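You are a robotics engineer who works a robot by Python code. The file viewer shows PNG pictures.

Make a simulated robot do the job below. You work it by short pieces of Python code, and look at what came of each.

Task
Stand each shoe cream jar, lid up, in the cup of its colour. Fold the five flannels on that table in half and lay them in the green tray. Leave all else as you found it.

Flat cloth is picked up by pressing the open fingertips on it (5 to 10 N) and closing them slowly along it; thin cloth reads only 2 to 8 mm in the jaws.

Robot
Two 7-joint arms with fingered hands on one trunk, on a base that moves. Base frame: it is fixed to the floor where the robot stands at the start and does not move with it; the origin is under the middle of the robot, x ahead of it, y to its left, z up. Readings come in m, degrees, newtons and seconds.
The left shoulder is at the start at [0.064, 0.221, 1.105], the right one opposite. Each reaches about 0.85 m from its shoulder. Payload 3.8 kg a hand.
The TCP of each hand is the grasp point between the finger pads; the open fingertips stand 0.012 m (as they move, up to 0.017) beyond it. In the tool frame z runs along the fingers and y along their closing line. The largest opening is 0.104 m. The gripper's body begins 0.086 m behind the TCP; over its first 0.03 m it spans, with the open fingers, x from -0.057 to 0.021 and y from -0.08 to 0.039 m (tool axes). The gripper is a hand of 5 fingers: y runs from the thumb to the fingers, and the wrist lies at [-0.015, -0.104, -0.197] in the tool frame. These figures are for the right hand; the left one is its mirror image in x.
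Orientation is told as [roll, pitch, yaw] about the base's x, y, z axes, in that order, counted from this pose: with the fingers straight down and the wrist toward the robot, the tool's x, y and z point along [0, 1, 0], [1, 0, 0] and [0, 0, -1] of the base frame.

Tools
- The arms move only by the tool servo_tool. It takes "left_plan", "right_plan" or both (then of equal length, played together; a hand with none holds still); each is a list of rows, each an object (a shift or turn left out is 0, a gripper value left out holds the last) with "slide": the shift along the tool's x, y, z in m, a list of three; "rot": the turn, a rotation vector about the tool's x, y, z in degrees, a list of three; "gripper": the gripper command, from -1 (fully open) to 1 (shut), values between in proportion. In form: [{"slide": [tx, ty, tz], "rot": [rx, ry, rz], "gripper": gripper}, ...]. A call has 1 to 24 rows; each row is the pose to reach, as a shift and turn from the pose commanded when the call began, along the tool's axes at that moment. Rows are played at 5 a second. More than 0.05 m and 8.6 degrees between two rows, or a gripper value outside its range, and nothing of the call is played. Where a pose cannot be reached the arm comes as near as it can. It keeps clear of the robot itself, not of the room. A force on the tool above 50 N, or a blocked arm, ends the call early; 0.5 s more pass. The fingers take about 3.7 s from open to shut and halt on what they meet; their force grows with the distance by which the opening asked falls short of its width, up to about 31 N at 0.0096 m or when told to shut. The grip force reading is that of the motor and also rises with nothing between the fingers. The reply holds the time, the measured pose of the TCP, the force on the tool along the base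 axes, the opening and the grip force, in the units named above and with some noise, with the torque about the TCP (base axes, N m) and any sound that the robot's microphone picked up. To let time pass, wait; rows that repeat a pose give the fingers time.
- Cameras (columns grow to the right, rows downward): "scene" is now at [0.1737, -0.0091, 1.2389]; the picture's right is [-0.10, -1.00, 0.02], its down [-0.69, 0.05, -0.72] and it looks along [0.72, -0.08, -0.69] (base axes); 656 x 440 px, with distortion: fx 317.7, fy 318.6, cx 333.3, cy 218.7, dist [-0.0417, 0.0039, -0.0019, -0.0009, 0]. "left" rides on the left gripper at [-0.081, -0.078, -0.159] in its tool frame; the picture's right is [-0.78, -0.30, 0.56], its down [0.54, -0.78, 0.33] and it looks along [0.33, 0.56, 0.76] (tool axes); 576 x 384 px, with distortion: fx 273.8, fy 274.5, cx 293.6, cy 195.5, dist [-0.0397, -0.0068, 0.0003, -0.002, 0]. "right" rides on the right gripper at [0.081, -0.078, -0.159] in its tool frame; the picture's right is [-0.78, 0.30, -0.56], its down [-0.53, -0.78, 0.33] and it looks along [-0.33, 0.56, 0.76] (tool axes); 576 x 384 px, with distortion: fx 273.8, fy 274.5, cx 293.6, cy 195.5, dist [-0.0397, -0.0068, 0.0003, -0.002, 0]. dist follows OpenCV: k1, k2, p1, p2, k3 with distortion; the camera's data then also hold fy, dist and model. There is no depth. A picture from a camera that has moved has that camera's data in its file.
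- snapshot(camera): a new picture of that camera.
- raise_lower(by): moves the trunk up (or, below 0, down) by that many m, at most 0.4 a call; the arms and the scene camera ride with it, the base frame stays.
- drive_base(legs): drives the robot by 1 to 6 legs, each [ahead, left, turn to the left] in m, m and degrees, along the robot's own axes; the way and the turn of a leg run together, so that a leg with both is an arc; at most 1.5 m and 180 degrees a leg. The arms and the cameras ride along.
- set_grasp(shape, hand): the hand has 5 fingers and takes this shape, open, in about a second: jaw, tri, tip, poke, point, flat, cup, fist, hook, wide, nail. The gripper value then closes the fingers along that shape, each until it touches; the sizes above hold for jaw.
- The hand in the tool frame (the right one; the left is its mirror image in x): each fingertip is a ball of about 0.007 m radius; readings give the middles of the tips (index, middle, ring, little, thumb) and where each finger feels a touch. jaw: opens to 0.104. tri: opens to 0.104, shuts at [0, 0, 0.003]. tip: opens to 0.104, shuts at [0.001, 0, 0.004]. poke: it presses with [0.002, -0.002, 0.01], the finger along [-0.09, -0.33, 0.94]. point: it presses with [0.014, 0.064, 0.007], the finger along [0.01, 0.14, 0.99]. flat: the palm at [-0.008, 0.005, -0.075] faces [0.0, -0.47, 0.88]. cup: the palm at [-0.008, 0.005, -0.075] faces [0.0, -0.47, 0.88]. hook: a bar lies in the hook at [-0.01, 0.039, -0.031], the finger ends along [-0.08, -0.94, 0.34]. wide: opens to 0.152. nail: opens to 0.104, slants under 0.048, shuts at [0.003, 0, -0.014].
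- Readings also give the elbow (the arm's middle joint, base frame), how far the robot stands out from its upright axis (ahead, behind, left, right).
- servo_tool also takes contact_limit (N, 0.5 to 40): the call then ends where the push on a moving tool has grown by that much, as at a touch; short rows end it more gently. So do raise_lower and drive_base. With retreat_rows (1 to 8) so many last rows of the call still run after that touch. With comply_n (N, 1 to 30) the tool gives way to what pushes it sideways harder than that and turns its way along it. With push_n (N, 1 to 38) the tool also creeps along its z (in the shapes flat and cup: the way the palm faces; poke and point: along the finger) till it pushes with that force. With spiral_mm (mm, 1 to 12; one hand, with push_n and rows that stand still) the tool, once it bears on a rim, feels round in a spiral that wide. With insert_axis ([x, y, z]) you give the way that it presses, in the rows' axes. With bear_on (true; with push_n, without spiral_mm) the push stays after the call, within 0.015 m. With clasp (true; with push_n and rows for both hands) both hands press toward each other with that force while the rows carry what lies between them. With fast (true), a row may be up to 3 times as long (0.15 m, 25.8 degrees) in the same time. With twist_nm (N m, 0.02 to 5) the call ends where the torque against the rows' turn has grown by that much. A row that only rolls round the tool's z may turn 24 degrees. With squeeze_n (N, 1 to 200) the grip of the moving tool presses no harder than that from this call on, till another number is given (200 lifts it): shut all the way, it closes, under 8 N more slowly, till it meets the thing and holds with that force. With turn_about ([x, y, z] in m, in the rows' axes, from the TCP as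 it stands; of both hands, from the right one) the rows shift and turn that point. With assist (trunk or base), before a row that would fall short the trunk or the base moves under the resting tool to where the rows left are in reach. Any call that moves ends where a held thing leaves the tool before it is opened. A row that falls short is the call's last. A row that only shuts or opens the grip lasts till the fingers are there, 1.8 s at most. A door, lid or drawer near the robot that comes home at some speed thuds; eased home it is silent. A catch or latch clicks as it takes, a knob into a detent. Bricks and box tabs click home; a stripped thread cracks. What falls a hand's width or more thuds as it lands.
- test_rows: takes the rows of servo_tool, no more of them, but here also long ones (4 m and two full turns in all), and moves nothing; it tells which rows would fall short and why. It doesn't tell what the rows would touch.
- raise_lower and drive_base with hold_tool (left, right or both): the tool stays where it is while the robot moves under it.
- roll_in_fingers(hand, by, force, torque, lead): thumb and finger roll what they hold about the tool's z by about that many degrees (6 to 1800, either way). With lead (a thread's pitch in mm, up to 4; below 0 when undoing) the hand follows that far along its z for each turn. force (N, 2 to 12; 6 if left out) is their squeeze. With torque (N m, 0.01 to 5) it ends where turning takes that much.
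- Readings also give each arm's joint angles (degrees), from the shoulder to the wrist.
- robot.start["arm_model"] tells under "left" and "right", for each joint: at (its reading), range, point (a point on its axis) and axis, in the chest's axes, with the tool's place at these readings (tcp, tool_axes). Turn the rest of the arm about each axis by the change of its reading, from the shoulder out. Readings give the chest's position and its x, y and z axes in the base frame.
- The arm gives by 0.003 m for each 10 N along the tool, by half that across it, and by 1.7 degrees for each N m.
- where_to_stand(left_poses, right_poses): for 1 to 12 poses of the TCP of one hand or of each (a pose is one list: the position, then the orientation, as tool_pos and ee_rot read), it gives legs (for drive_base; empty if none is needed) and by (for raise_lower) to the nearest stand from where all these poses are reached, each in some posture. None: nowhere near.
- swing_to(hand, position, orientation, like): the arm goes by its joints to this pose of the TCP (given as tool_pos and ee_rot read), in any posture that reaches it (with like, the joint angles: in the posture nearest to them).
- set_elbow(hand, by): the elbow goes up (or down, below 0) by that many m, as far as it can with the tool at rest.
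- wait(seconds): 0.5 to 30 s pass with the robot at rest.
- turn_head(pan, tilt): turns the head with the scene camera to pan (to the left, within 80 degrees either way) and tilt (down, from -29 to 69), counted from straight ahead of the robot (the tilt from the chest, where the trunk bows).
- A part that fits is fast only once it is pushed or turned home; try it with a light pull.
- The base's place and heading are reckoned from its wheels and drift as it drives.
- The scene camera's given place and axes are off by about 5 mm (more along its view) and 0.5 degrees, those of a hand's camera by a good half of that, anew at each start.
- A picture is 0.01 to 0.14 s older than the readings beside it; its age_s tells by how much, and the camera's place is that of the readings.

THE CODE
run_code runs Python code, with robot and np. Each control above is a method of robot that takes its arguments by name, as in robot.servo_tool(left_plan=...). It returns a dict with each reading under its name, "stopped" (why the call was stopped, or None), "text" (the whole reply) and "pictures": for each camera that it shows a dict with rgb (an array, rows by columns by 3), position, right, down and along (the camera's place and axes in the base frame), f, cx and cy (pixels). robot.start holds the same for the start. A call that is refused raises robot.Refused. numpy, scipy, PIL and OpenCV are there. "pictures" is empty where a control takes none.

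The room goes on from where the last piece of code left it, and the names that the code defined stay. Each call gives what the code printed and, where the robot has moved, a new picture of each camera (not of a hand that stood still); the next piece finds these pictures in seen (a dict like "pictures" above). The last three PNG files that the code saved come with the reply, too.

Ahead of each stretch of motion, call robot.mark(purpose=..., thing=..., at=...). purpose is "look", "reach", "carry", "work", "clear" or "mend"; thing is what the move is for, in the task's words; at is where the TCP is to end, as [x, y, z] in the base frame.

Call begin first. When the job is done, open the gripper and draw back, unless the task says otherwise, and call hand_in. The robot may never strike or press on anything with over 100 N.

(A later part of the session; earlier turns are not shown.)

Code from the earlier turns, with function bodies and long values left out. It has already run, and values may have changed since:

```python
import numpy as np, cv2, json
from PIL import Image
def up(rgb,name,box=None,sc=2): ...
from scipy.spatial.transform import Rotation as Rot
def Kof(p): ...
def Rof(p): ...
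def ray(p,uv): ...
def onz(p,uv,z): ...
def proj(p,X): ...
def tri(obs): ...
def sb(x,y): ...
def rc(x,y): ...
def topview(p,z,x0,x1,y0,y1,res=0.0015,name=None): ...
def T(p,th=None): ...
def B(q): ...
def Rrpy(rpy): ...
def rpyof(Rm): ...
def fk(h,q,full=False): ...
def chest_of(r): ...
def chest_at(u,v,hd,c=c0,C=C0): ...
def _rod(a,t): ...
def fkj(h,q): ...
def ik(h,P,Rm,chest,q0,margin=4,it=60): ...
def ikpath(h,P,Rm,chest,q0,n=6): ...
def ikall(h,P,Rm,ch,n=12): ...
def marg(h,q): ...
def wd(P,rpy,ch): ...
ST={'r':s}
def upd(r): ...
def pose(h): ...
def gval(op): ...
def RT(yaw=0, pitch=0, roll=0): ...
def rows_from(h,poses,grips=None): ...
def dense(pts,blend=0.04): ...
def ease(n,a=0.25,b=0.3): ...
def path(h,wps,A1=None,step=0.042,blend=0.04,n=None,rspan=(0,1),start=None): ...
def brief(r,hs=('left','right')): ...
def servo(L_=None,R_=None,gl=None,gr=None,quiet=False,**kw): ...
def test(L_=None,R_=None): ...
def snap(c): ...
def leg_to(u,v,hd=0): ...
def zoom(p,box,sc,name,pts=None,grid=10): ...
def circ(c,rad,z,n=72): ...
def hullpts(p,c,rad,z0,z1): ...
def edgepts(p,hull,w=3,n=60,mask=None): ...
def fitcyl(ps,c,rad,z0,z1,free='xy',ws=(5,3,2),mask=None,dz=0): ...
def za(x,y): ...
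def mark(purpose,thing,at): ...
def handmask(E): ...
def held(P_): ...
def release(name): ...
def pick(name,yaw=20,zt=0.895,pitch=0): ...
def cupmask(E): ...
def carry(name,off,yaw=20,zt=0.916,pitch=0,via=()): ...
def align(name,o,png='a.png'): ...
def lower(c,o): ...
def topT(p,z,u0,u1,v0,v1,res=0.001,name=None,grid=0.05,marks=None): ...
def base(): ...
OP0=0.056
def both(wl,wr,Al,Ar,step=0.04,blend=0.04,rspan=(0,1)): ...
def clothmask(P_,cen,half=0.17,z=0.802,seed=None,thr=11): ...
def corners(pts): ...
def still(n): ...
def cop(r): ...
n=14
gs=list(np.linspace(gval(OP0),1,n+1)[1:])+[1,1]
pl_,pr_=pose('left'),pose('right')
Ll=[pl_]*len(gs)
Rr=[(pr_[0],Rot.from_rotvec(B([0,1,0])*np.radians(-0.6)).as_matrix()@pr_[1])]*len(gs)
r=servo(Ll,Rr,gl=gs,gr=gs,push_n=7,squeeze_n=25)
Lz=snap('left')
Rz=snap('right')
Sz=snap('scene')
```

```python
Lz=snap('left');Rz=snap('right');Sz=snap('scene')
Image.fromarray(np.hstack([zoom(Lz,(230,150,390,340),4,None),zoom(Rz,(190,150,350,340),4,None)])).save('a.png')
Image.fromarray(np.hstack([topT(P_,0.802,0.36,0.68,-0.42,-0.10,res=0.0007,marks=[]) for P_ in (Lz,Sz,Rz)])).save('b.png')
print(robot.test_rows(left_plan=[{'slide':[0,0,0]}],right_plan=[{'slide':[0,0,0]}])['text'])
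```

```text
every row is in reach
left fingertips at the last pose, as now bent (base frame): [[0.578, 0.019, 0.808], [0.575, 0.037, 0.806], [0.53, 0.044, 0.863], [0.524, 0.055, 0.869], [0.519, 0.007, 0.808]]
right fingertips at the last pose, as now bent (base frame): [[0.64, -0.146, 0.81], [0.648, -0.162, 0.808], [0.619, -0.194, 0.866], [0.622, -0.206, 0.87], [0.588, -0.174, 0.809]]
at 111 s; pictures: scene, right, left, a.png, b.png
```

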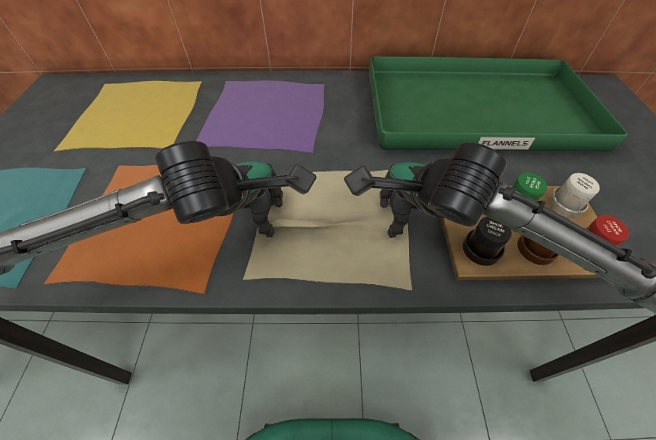

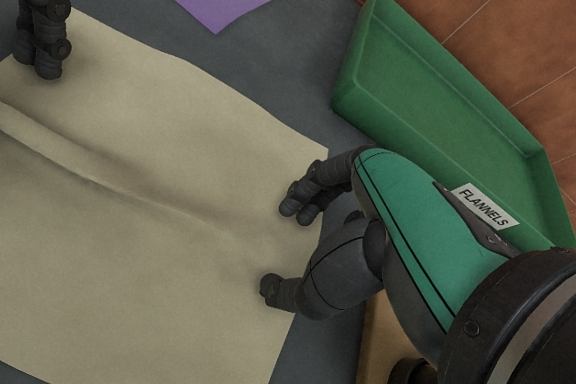

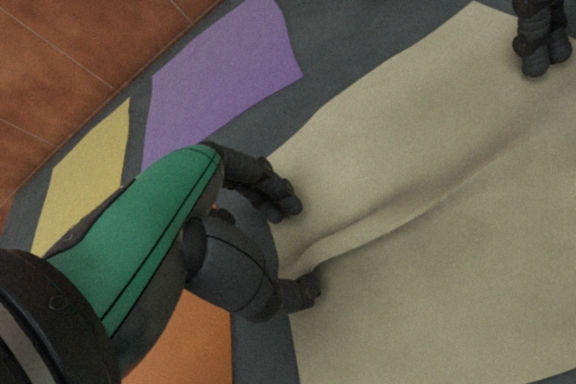

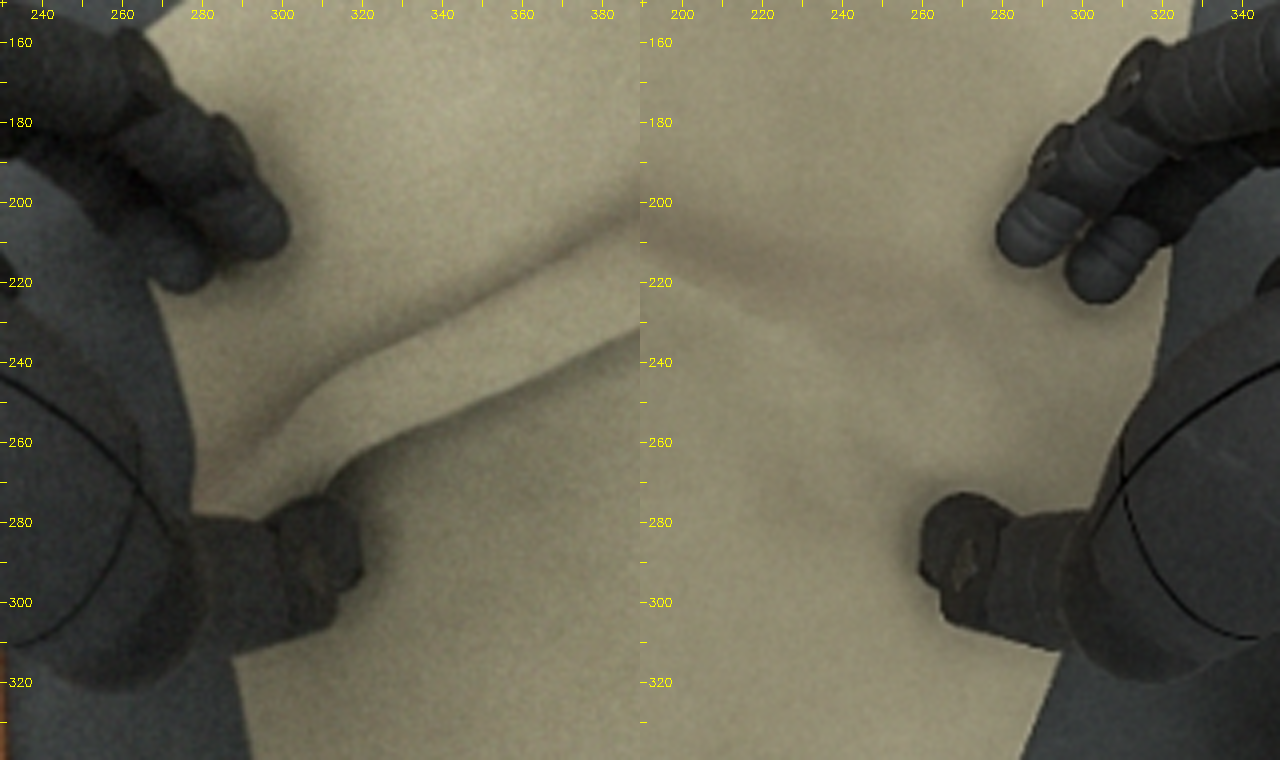

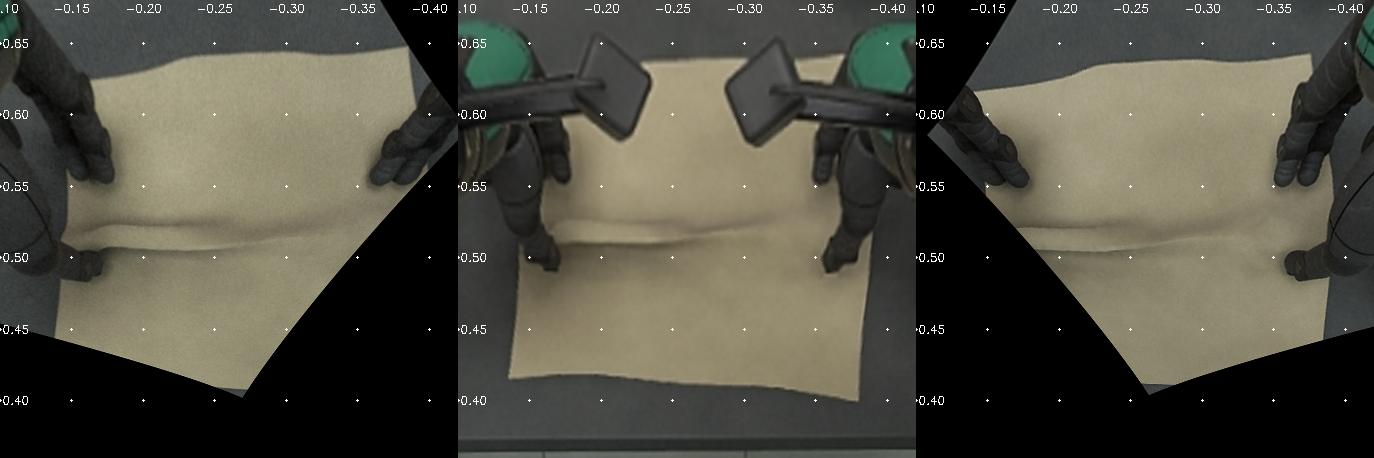

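```python
n=12
r=servo(*still(n),gl=[None,None]+[1]*(n-2),gr=[None,None]+[1]*(n-2),push_n=6,squeeze_n=25); cop(r)
print(r['left_fingertips'],r['right_fingertips'])
def look_grip():
    Lz=snap('left');Rz=snap('right');Sz=snap('scene')
    Image.fromarray(np.hstack([zoom(Lz,(230,150,390,340),4,None),zoom(Rz,(190,150,350,340),4,None)])).save('a.png')
    return Lz,Sz,Rz
Lz,Sz,Rz=look_grip()
```

```text
t 115.7 stopped: None base [0.1348, -0.2366, 20.1] chest z 1.1102
  left T [ 0.5195 -0.1712  0.8129] rpy [-6.2 -0.3  0.1] F [-0.8, -2.2, 6.7] op 0.0041 gf 24.8 q [62.2, 50.8, -67.7, 126.4, 32.3, -78.3, 73.2] elb [0.28 0.16 0.98]
  right T [ 0.5227 -0.3643  0.8102] rpy [ 5.7 -1.3 -0.2] F [1.0, 1.0, 6.0] op 0.002 gf 24.3 q [48.0, 45.0, -53.6, 126.1, 25.6, -83.0, 64.9] elb [ 0.26 -0.68  0.94]
   > left joints allow a turn about the tool's z of: [230.0, -100.0]
   > right joints allow a turn about the tool's z of: [40.0, -230.0]
left F [-1.5054 -1.7927  6.7   ] M [0.0137 0.0376 0.01  ] cop u,v [-0.0031  0.005 ]
right F [1.2821 0.5968 6.    ] M [-0.0077 -0.0504  0.04  ] cop u,v [ 0.006  -0.0024]
[[-0.0083, -0.0001, 0.0027], [0.0086, 0.0139, 0.0009], [0.025, -0.0044, -0.066], [0.0372, -0.0047, -0.0704], [0.004, -0.0023, 0.0004]] [[0.0064, -0.0035, 0.0028], [-0.009, 0.0101, 0.0003], [-0.0248, -0.004, -0.0662], [-0.0372, -0.0054, -0.0704], [-0.0018, 0.0052, -0.0024]]
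at 116 s; pictures: scene, right, left, a.png
```

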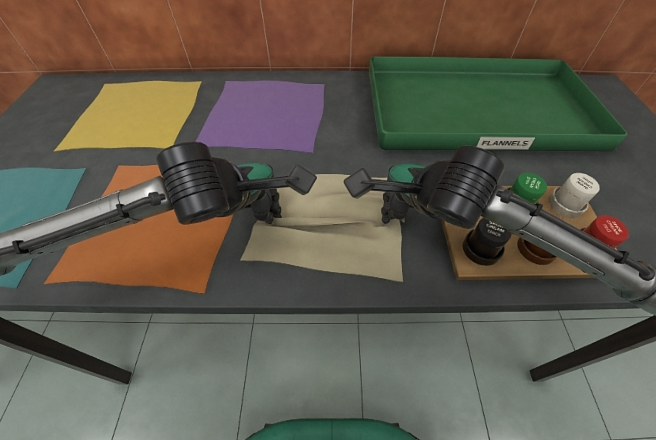

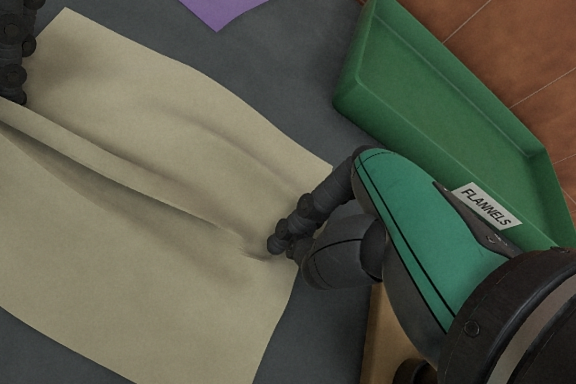

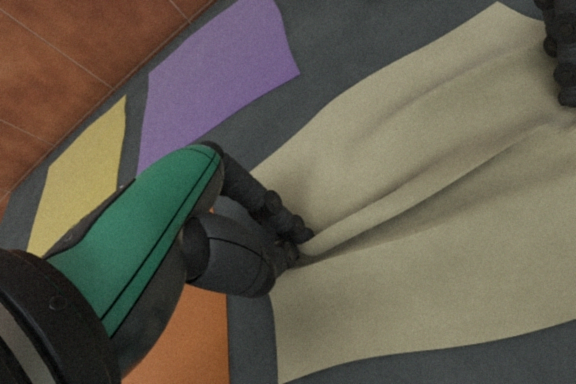

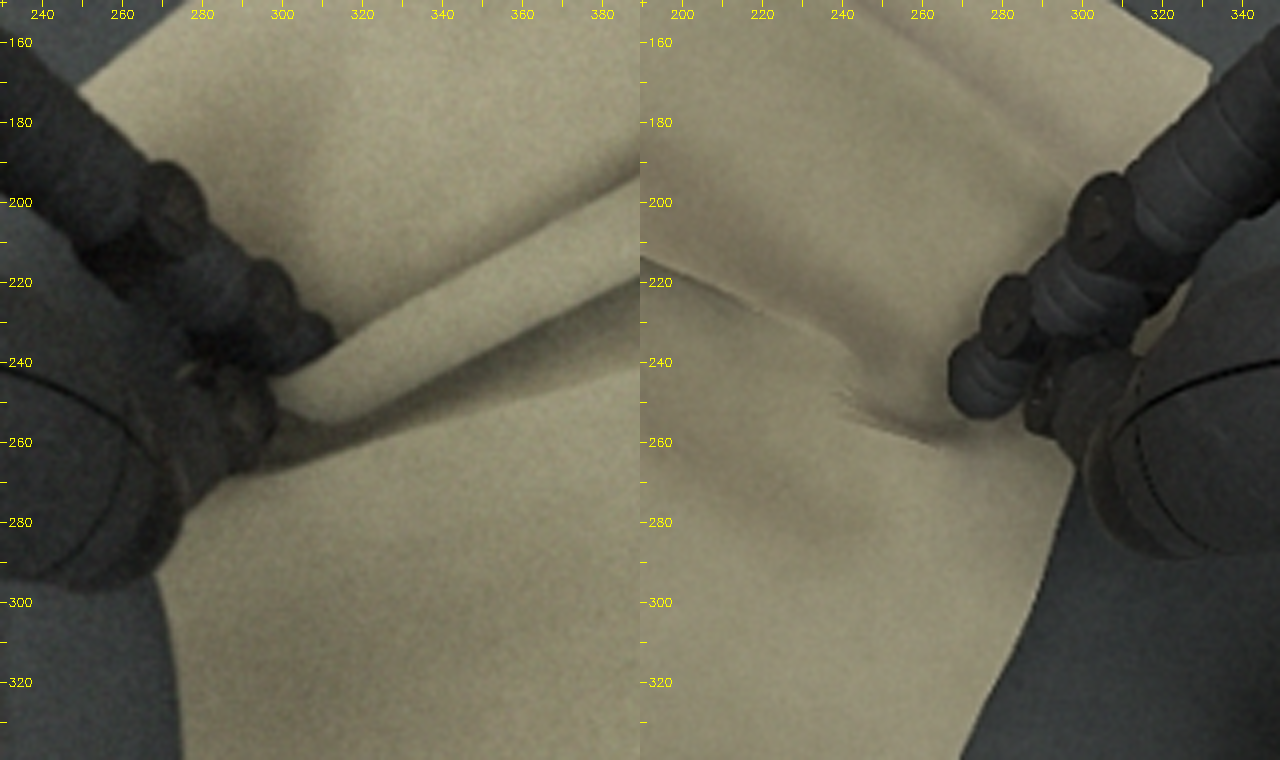

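```python
pl_,pr_=pose('left'),pose('right')
mark("work","cream flannel",pr_[0]+[0,0,0.15])
zs=(0.006,0.014,0.024,0.036,0.05)
r=servo([(pl_[0]+[0,0,z],pl_[1]) for z in zs],[(pr_[0]+[0,0,z],pr_[1]) for z in zs])
print(r['left_fingertips'],r['right_fingertips'])
Lz,Sz,Rz=look_grip()
```

```text
t 116.6 stopped: stopped in row 4 (right hand): the held thing left the tool; the commanded pose is now the measured one base [0.1347, -0.2366, 20.1] chest z 1.1101
  left T [ 0.5206 -0.1702  0.8344] rpy [-6.  -0.1  0.1] F [0.4, -0.2, -0.2] op 0.0032 gf 25.5 q [64.1, 50.7, -65.7, 127.6, 35.5, -81.1, 72.2] elb [0.28 0.16 0.99]
  right T [ 0.5231 -0.3636  0.8318] rpy [ 5.7 -1.  -0.2] F [0.1, -0.2, 0.2] op 0.0014 gf 25.1 q [49.9, 44.5, -51.9, 127.5, 28.4, -86.3, 64.3] elb [ 0.26 -0.68  0.94]
   > left joints allow a turn about the tool's z of: [230.0, -100.0]
   > right joints allow a turn about the tool's z of: [100.0, -230.0]
   > stopped in row 4 (right hand): the held thing left the tool; the commanded pose is now the measured one
[[-0.0076, -0.003, 0.0021], [0.0091, 0.0154, 0.002], [0.025, -0.0044, -0.066], [0.0372, -0.0047, -0.0704], [0.0057, 0.0008, -0.0015]] [[0.0078, -0.0038, 0.0022], [-0.009, 0.0101, 0.0003], [-0.0248, -0.004, -0.0662], [-0.0372, -0.0054, -0.0704], [-0.0018, 0.0052, -0.0024]]
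at 117 s; pictures: scene, right, left, a.png
```

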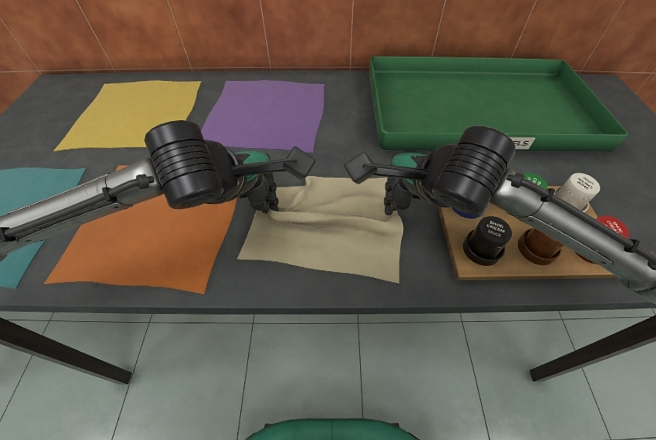

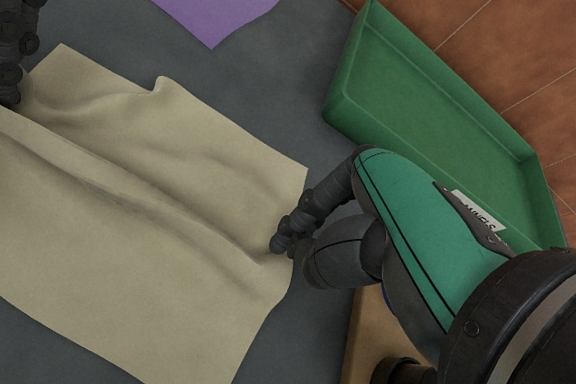

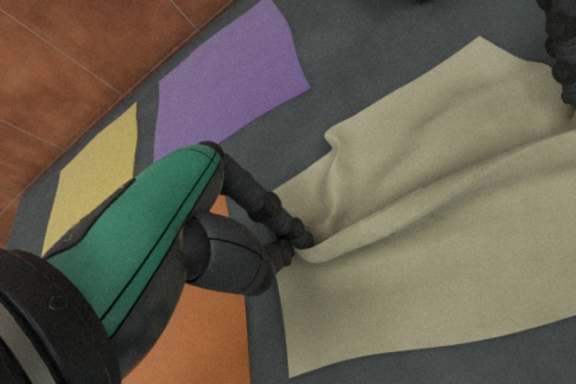

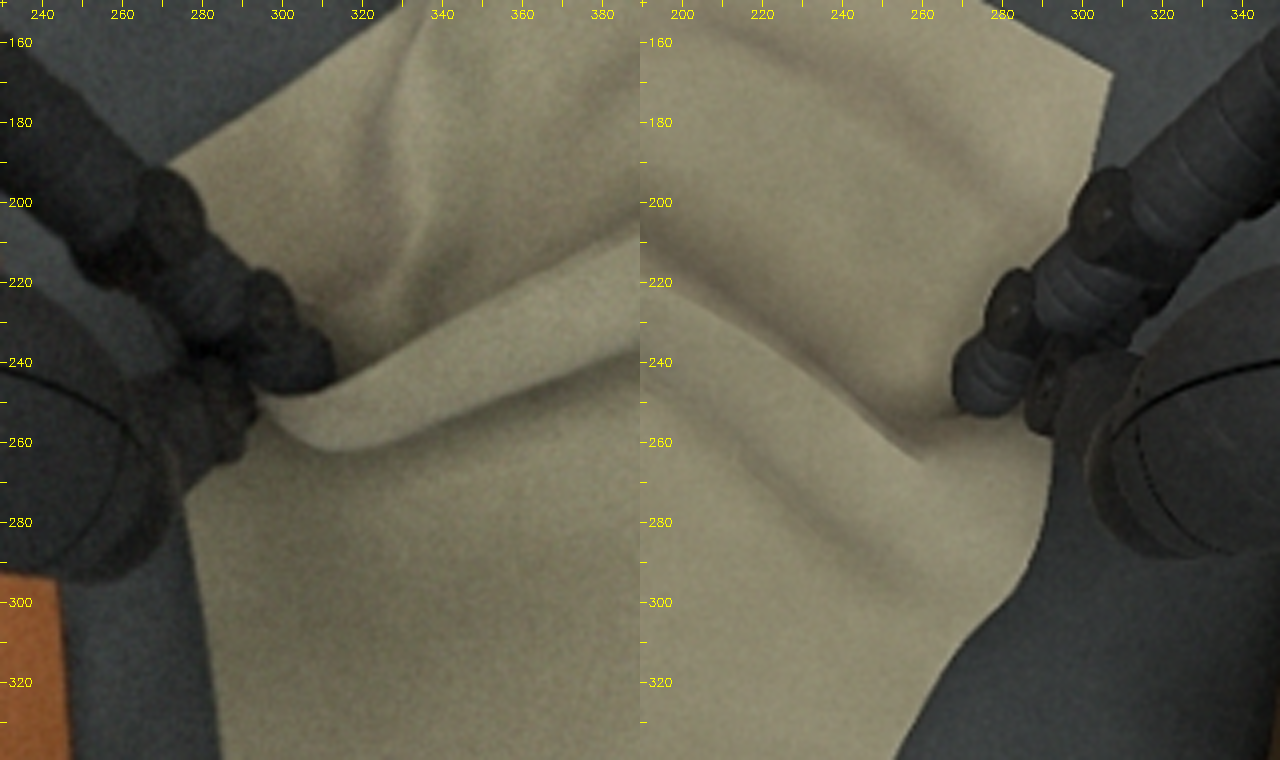

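```python
pl_,pr_=pose('left'),pose('right')
zs=(0.008,0.02,0.032,0.044)
r=servo([(pl_[0]+[0,0,z],pl_[1]) for z in zs],[(pr_[0]+[0,0,z],pr_[1]) for z in zs])
print(r['left_fingertips'],r['right_fingertips'])
Lz,Sz,Rz=look_grip(); zoom(Sz,(220,140,450,310),5,'b.png');
```

```text
t 119.0 stopped: None base [0.1347, -0.2366, 20.1] chest z 1.1101
  left T [ 0.5204 -0.1707  0.8783] rpy [-6.  -0.1  0.1] F [0.3, 0.1, -0.2] op 0.0032 gf 24.6 q [67.9, 50.0, -61.7, 129.1, 41.4, -86.3, 70.8] elb [0.29 0.16 1.  ]
  right T [ 0.5232 -0.3639  0.8757] rpy [ 5.7 -1.  -0.2] F [-0.1, -0.6, 0.1] op 0.0 gf 3.1 q [54.1, 43.2, -48.3, 129.0, 33.5, -92.3, 63.1] elb [ 0.28 -0.67  0.95]
   > left joints allow a turn about the tool's z of: [230.0, -100.0]
   > right joints allow a turn about the tool's z of: [100.0, -230.0]
[[-0.0076, -0.003, 0.0021], [0.0091, 0.0154, 0.002], [0.025, -0.0044, -0.066], [0.0372, -0.0047, -0.0704], [0.0065, 0.0009, -0.0019]] [[0.0099, 0.0033, 0.0046], [-0.0091, 0.0069, 0.0033], [-0.0252, -0.0064, -0.0621], [-0.0359, -0.0071, -0.0675], [-0.001, -0.002, 0.0021]]
at 119 s; pictures: scene, right, left, a.png, b.png
```

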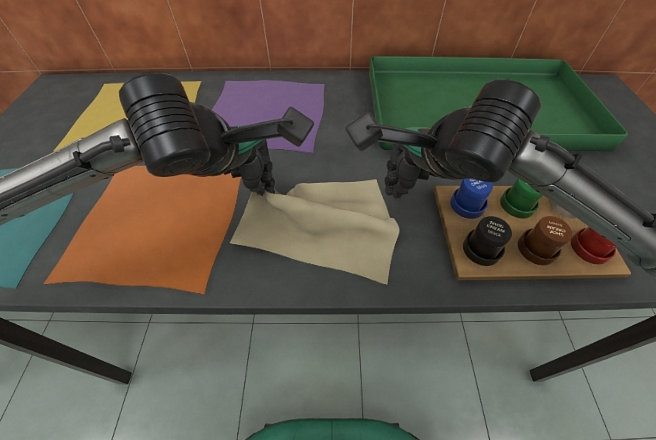

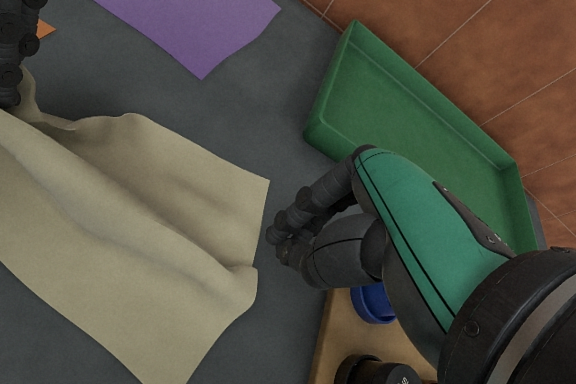

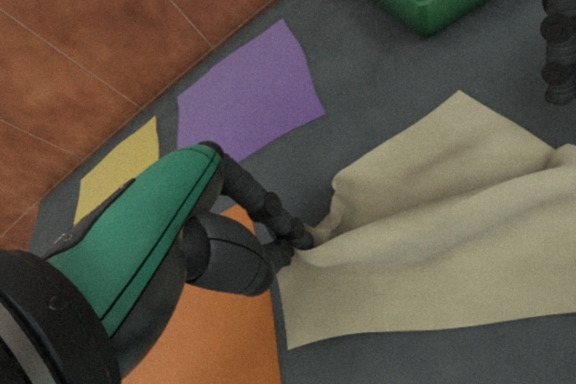

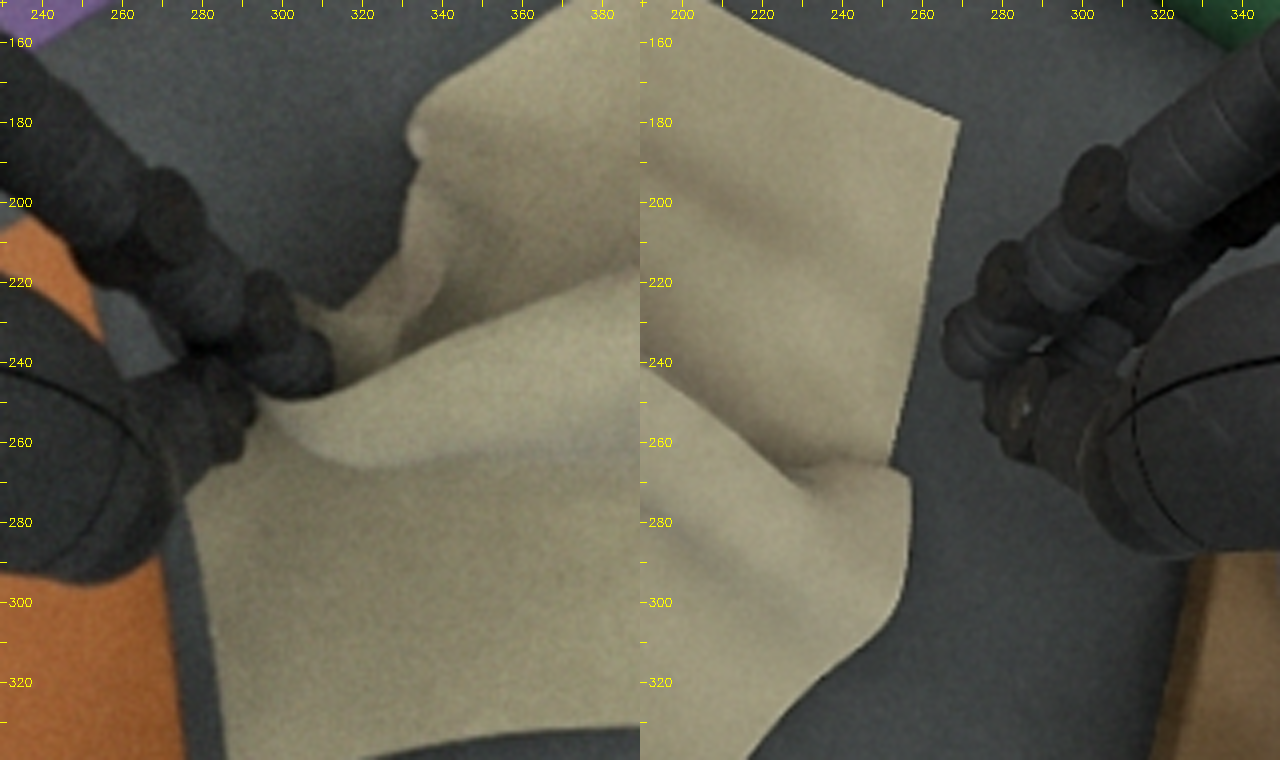

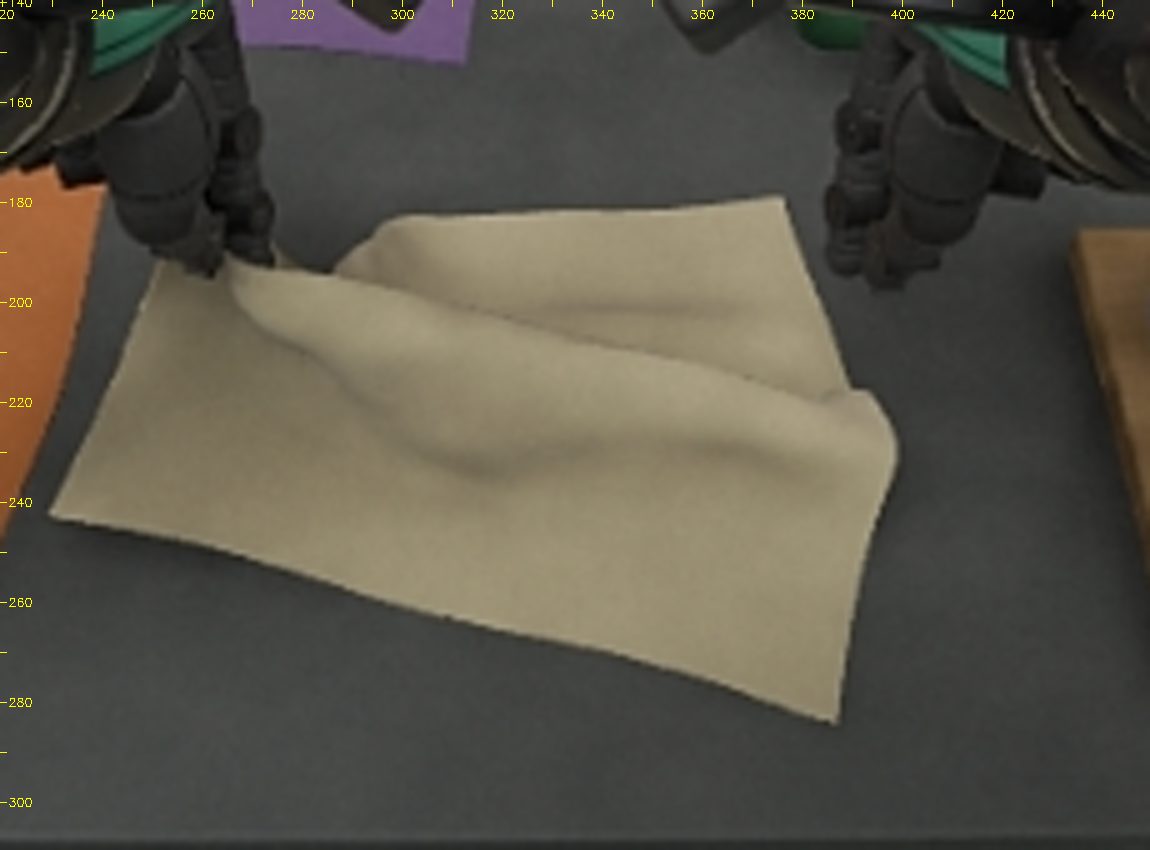

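```python
zs_=lambda x,y:(220+(x+.5)/5-.5,140+(y+.5)/5-.5)
zr_=lambda x,y:(190+(x-640+.5)/4-.5,150+(y+.5)/4-.5)
for nm,a,b in (('FR',(783,197),(961,121)),('crest end',(866,390),(910,478)),('hidden join',(850,388),(890,463)),('bulge',(897,460),(895,620))):
    X,e=tri([(Sz,zs_(*a)),(Rz,zr_(*b))]); print(nm,T(X),e)
print('NR',T(onz(Sz,zs_(837,723),0.802)),'NL',T(tri([(Sz,zs_(49,513)),(Lz,(287,348))])[0]))
Image.fromarray(np.hstack([topT(P_,0.81,0.36,0.68,-0.42,-0.10,res=0.0007,marks=[]) for P_ in (Lz,Sz,Rz)])).save('b.png')
zoom(Rz,(0,60,330,384),3,'a.png',grid=20);
```

```text
FR [ 0.6206 -0.3472  0.7987] [array([ 0.2, -0. ]), array([-0.4, -0.1])]
crest end [ 0.5188 -0.3649  0.8159] [array([ 0.8, -0.2]), array([-1.5, -0.3])]
hidden join [ 0.5202 -0.3599  0.8151] [array([ 0.7, -0.2]), array([-1.3, -0.3])]
bulge [ 0.4904 -0.3717  0.8178] [array([ 1.2, -0.4]), array([-2.3, -0.4])]
NR [ 0.4086 -0.3454  0.802 ] NL [ 0.4701 -0.1091  0.8175]
at 119 s; pictures: b.png, a.png
```

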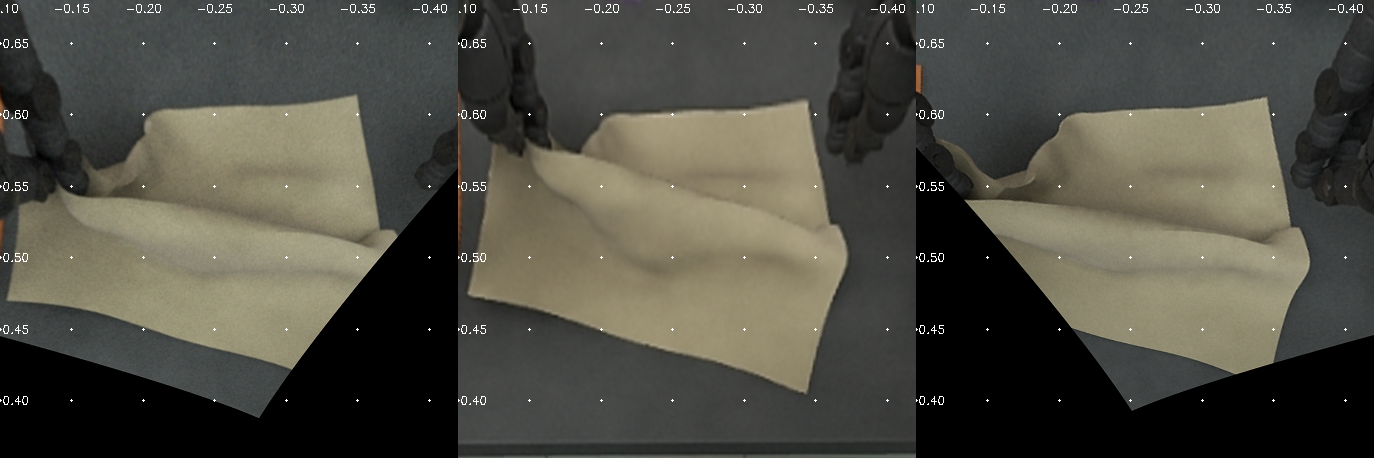

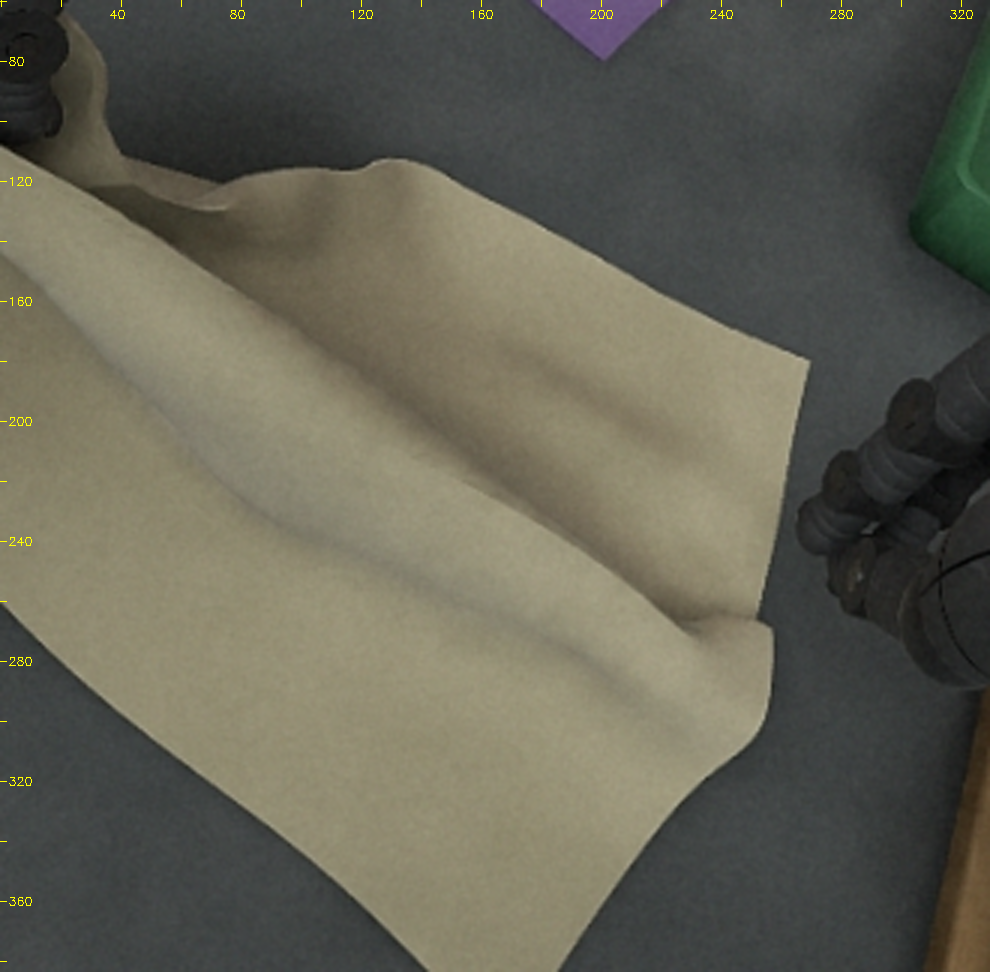

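```python
PR=np.array([0.513,-0.333])
mark("mend","cream flannel",B([*PR,0.813]))
r=upd(robot.set_grasp(shape='jaw',hand='right')); print(r['right_fingertips'],r['right_opening'])
pl_=pose('left')
Ll,Rr=both([pl_[0]+[0,0,-0.002]],[B([*PR,0.85]),B([*PR,0.819])],RT(0,0,-13),RT(0,-1,0),step=0.02,blend=0.02)
tx=robot.test_rows(left_plan=rows_from('left',Ll),right_plan=rows_from('right',Rr))['text']; print(tx)
if tx.startswith('every'):
    r=servo(Ll,Rr,gr=[gval(0.08)]*len(Rr))
    r=servo(R_=[pose('right')]*5,push_n=7); cop(r); print(r['right_fingertips'])
    Lz,Sz,Rz=look_grip()
```

```text
[[0.0071, 0.0546, 0.0041], [-0.0111, 0.0581, 0.0044], [-0.028, 0.051, 0.0013], [-0.0437, 0.0465, -0.0141], [0.0014, -0.0555, 0.0032]] 0.096
every row is in reach
left fingertips at the last pose, as now bent (base frame): [[0.547, 0.009, 0.876], [0.56, 0.031, 0.872], [0.53, 0.053, 0.935], [0.525, 0.065, 0.937], [0.546, 0.024, 0.877]]
right fingertips at the last pose, as now bent (base frame): [[0.648, -0.112, 0.817], [0.655, -0.128, 0.816], [0.656, -0.145, 0.819], [0.66, -0.16, 0.837], [0.542, -0.157, 0.816]]
t 121.5 stopped: None base [0.1347, -0.2366, 20.1] chest z 1.1101
  left T [ 0.5208 -0.171   0.8757] rpy [-13.1   0.    0.1] F [0.4, -0.1, -0.5] op 0.0032 gf 24.9 q [63.9, 54.4, -58.7, 130.0, 43.7, -77.8, 72.1] elb [0.27 0.18 1.  ]
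  right T [ 0.5129 -0.3332  0.8188] rpy [ 0.1 -0.8 -0.2] F [-0.3, -0.4, 0.2] op 0.0789 gf 0.1 q [52.7, 36.4, -58.7, 124.9, 21.4, -94.3, 65.2] elb [ 0.29 -0.64  0.93]
   > left joints allow a turn about the tool's z of: [230.0, -100.0]
   > right joints allow a turn about the tool's z of: [30.0, -240.0]
t 122.6 stopped: None base [0.1347, -0.2366, 20.1] chest z 1.1102
  right T [ 0.5132 -0.3329  0.8127] rpy [ 0.2 -1.  -0.2] F [0.8, -0.1, 8.6] op 0.0783 gf 0.1 q [52.0, 36.5, -59.1, 124.4, 20.6, -93.3, 65.4] elb [ 0.28 -0.64  0.92]
   > right joints allow a turn about the tool's z of: [30.0, -240.0]
left F [ 0.3073 -0.325  -0.6   ] M [0.0034 0.0094 0.01  ] cop u,v [ 0.0213 -0.0117]
right F [ 0.7173 -0.3681  8.6   ] M [-0.0102  0.0889 -0.06  ] cop u,v [-0.0113 -0.0007]
[[0.0063, 0.0465, 0.0042], [-0.0109, 0.0472, 0.004], [-0.0262, 0.048, -0.0004], [-0.0423, 0.0481, -0.0156], [0.0, -0.048, 0.0027]]
at 123 s; pictures: scene, right, left, a.png
```

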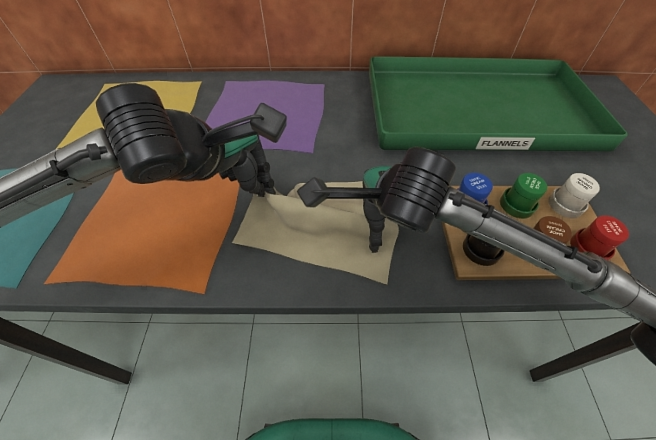

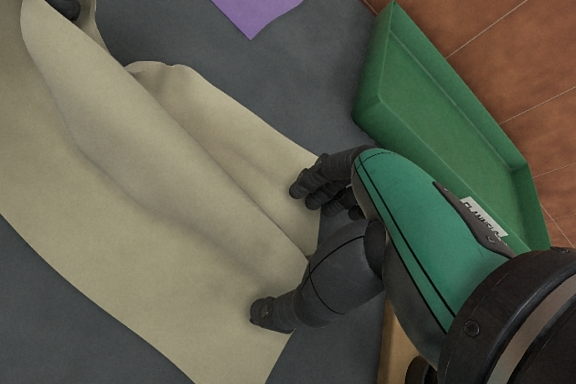

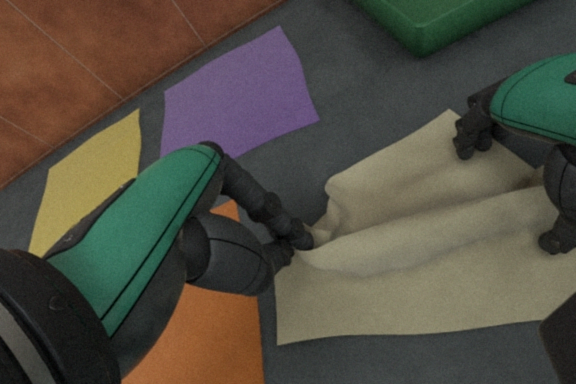

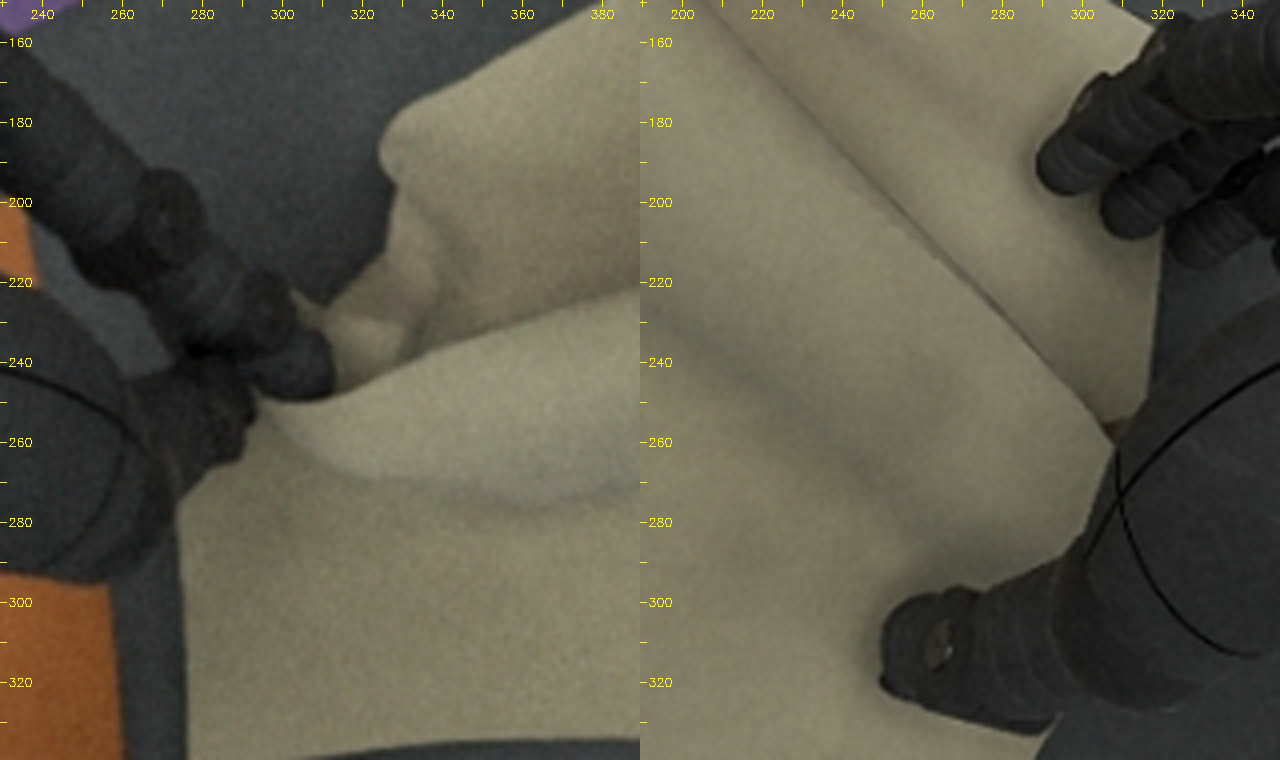

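```python
n=12
r=servo(R_=[pose('right')]*n,gr=[1]*n,push_n=6,squeeze_n=25); cop(r); print(r['right_fingertips'])
Lz,Sz,Rz=look_grip()
```

```text
t 127.9 stopped: None base [0.1347, -0.2366, 20.1] chest z 1.11
  right T [ 0.513  -0.3319  0.8125] rpy [ 0.3 -1.  -0.1] F [-1.6, -0.3, 7.0] op 0.0 gf 25.1 q [51.9, 36.4, -58.9, 124.5, 20.4, -93.2, 65.3] elb [ 0.28 -0.64  0.92]
   > right joints allow a turn about the tool's z of: [30.0, -240.0]
left F [ 0.6919 -0.1459 -0.5   ] M [-0.017   0.0701 -0.02  ] cop u,v [0.1554 0.0308]
right F [-1.6059  0.2664  7.    ] M [ 0.1452 -0.0104  0.06  ] cop u,v [0.004  0.0203]
[[0.0061, 0.0039, 0.0034], [-0.0131, -0.0016, 0.0029], [-0.0281, 0.0004, 0.0001], [-0.0423, 0.0015, -0.012], [0.0002, -0.0084, 0.0014]]
at 128 s; pictures: scene, right, a.png
```

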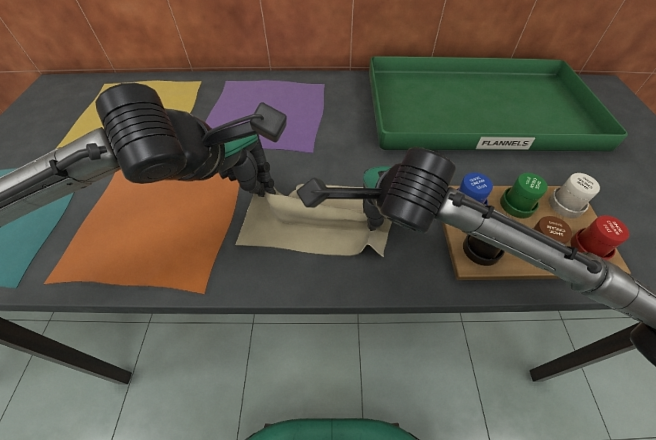

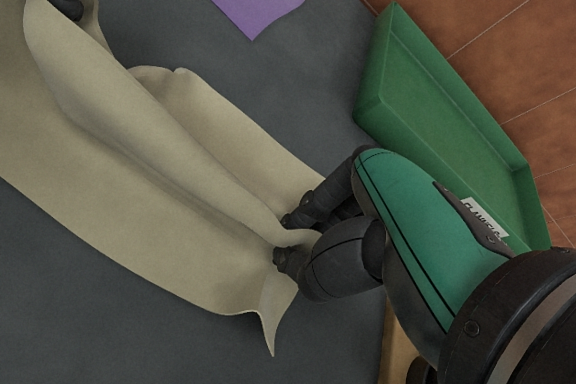

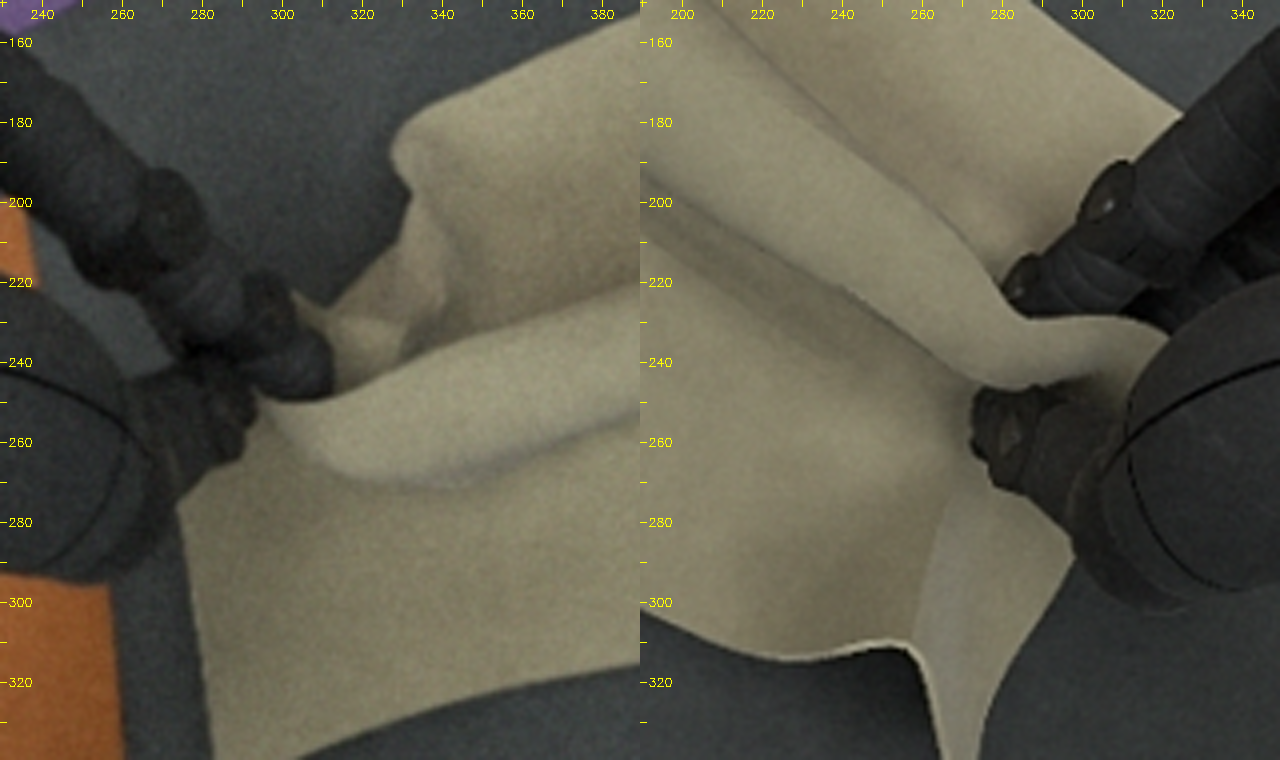

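```python
mark("work","cream flannel",B([0.517,-0.342,0.95]))
Ll,Rr=both([B([0.519,-0.168,0.95])],[B([0.514,-0.335,0.87]),B([0.517,-0.342,0.95])],RT(0,0,-12),RT(0,0,12),step=0.02,blend=0.03,rspan=(0.1,0.8))
r=servo(Ll,Rr); print(r['left_fingertips'],r['right_fingertips'])
Lz,Sz,Rz=look_grip(); zoom(Sz,(220,100,450,270),5,'b.png');
```

```text
t 130.2 stopped: None base [0.1347, -0.2366, 20.1] chest z 1.1106
  left T [ 0.5199 -0.1682  0.9492] rpy [-12.   -0.1   0.1] F [0.8, -0.2, -0.6] op 0.0032 gf 24.2 q [72.9, 52.4, -53.8, 130.2, 53.9, -87.1, 70.5] elb [0.29 0.17 1.03]
  right T [ 0.5174 -0.3422  0.9472] rpy [11.5  0.1  0.1] F [-0.3, -0.3, 0.3] op 0.0 gf 25.1 q [59.5, 37.2, -40.9, 129.3, 42.3, -100.2, 64.0] elb [ 0.31 -0.65  0.96]
   > left joints allow a turn about the tool's z of: [230.0, -110.0]
   > right joints allow a turn about the tool's z of: [140.0, -230.0]
[[-0.0076, -0.003, 0.0021], [0.0091, 0.0154, 0.002], [0.025, -0.0044, -0.066], [0.0372, -0.0047, -0.0704], [0.0065, 0.0009, -0.0019]] [[0.0061, 0.0039, 0.0034], [-0.0131, -0.0016, 0.0029], [-0.0281, 0.0004, 0.0001], [-0.0423, 0.0015, -0.012], [0.0002, -0.0084, 0.0014]]
at 131 s; pictures: scene, right, left, a.png, b.png
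```

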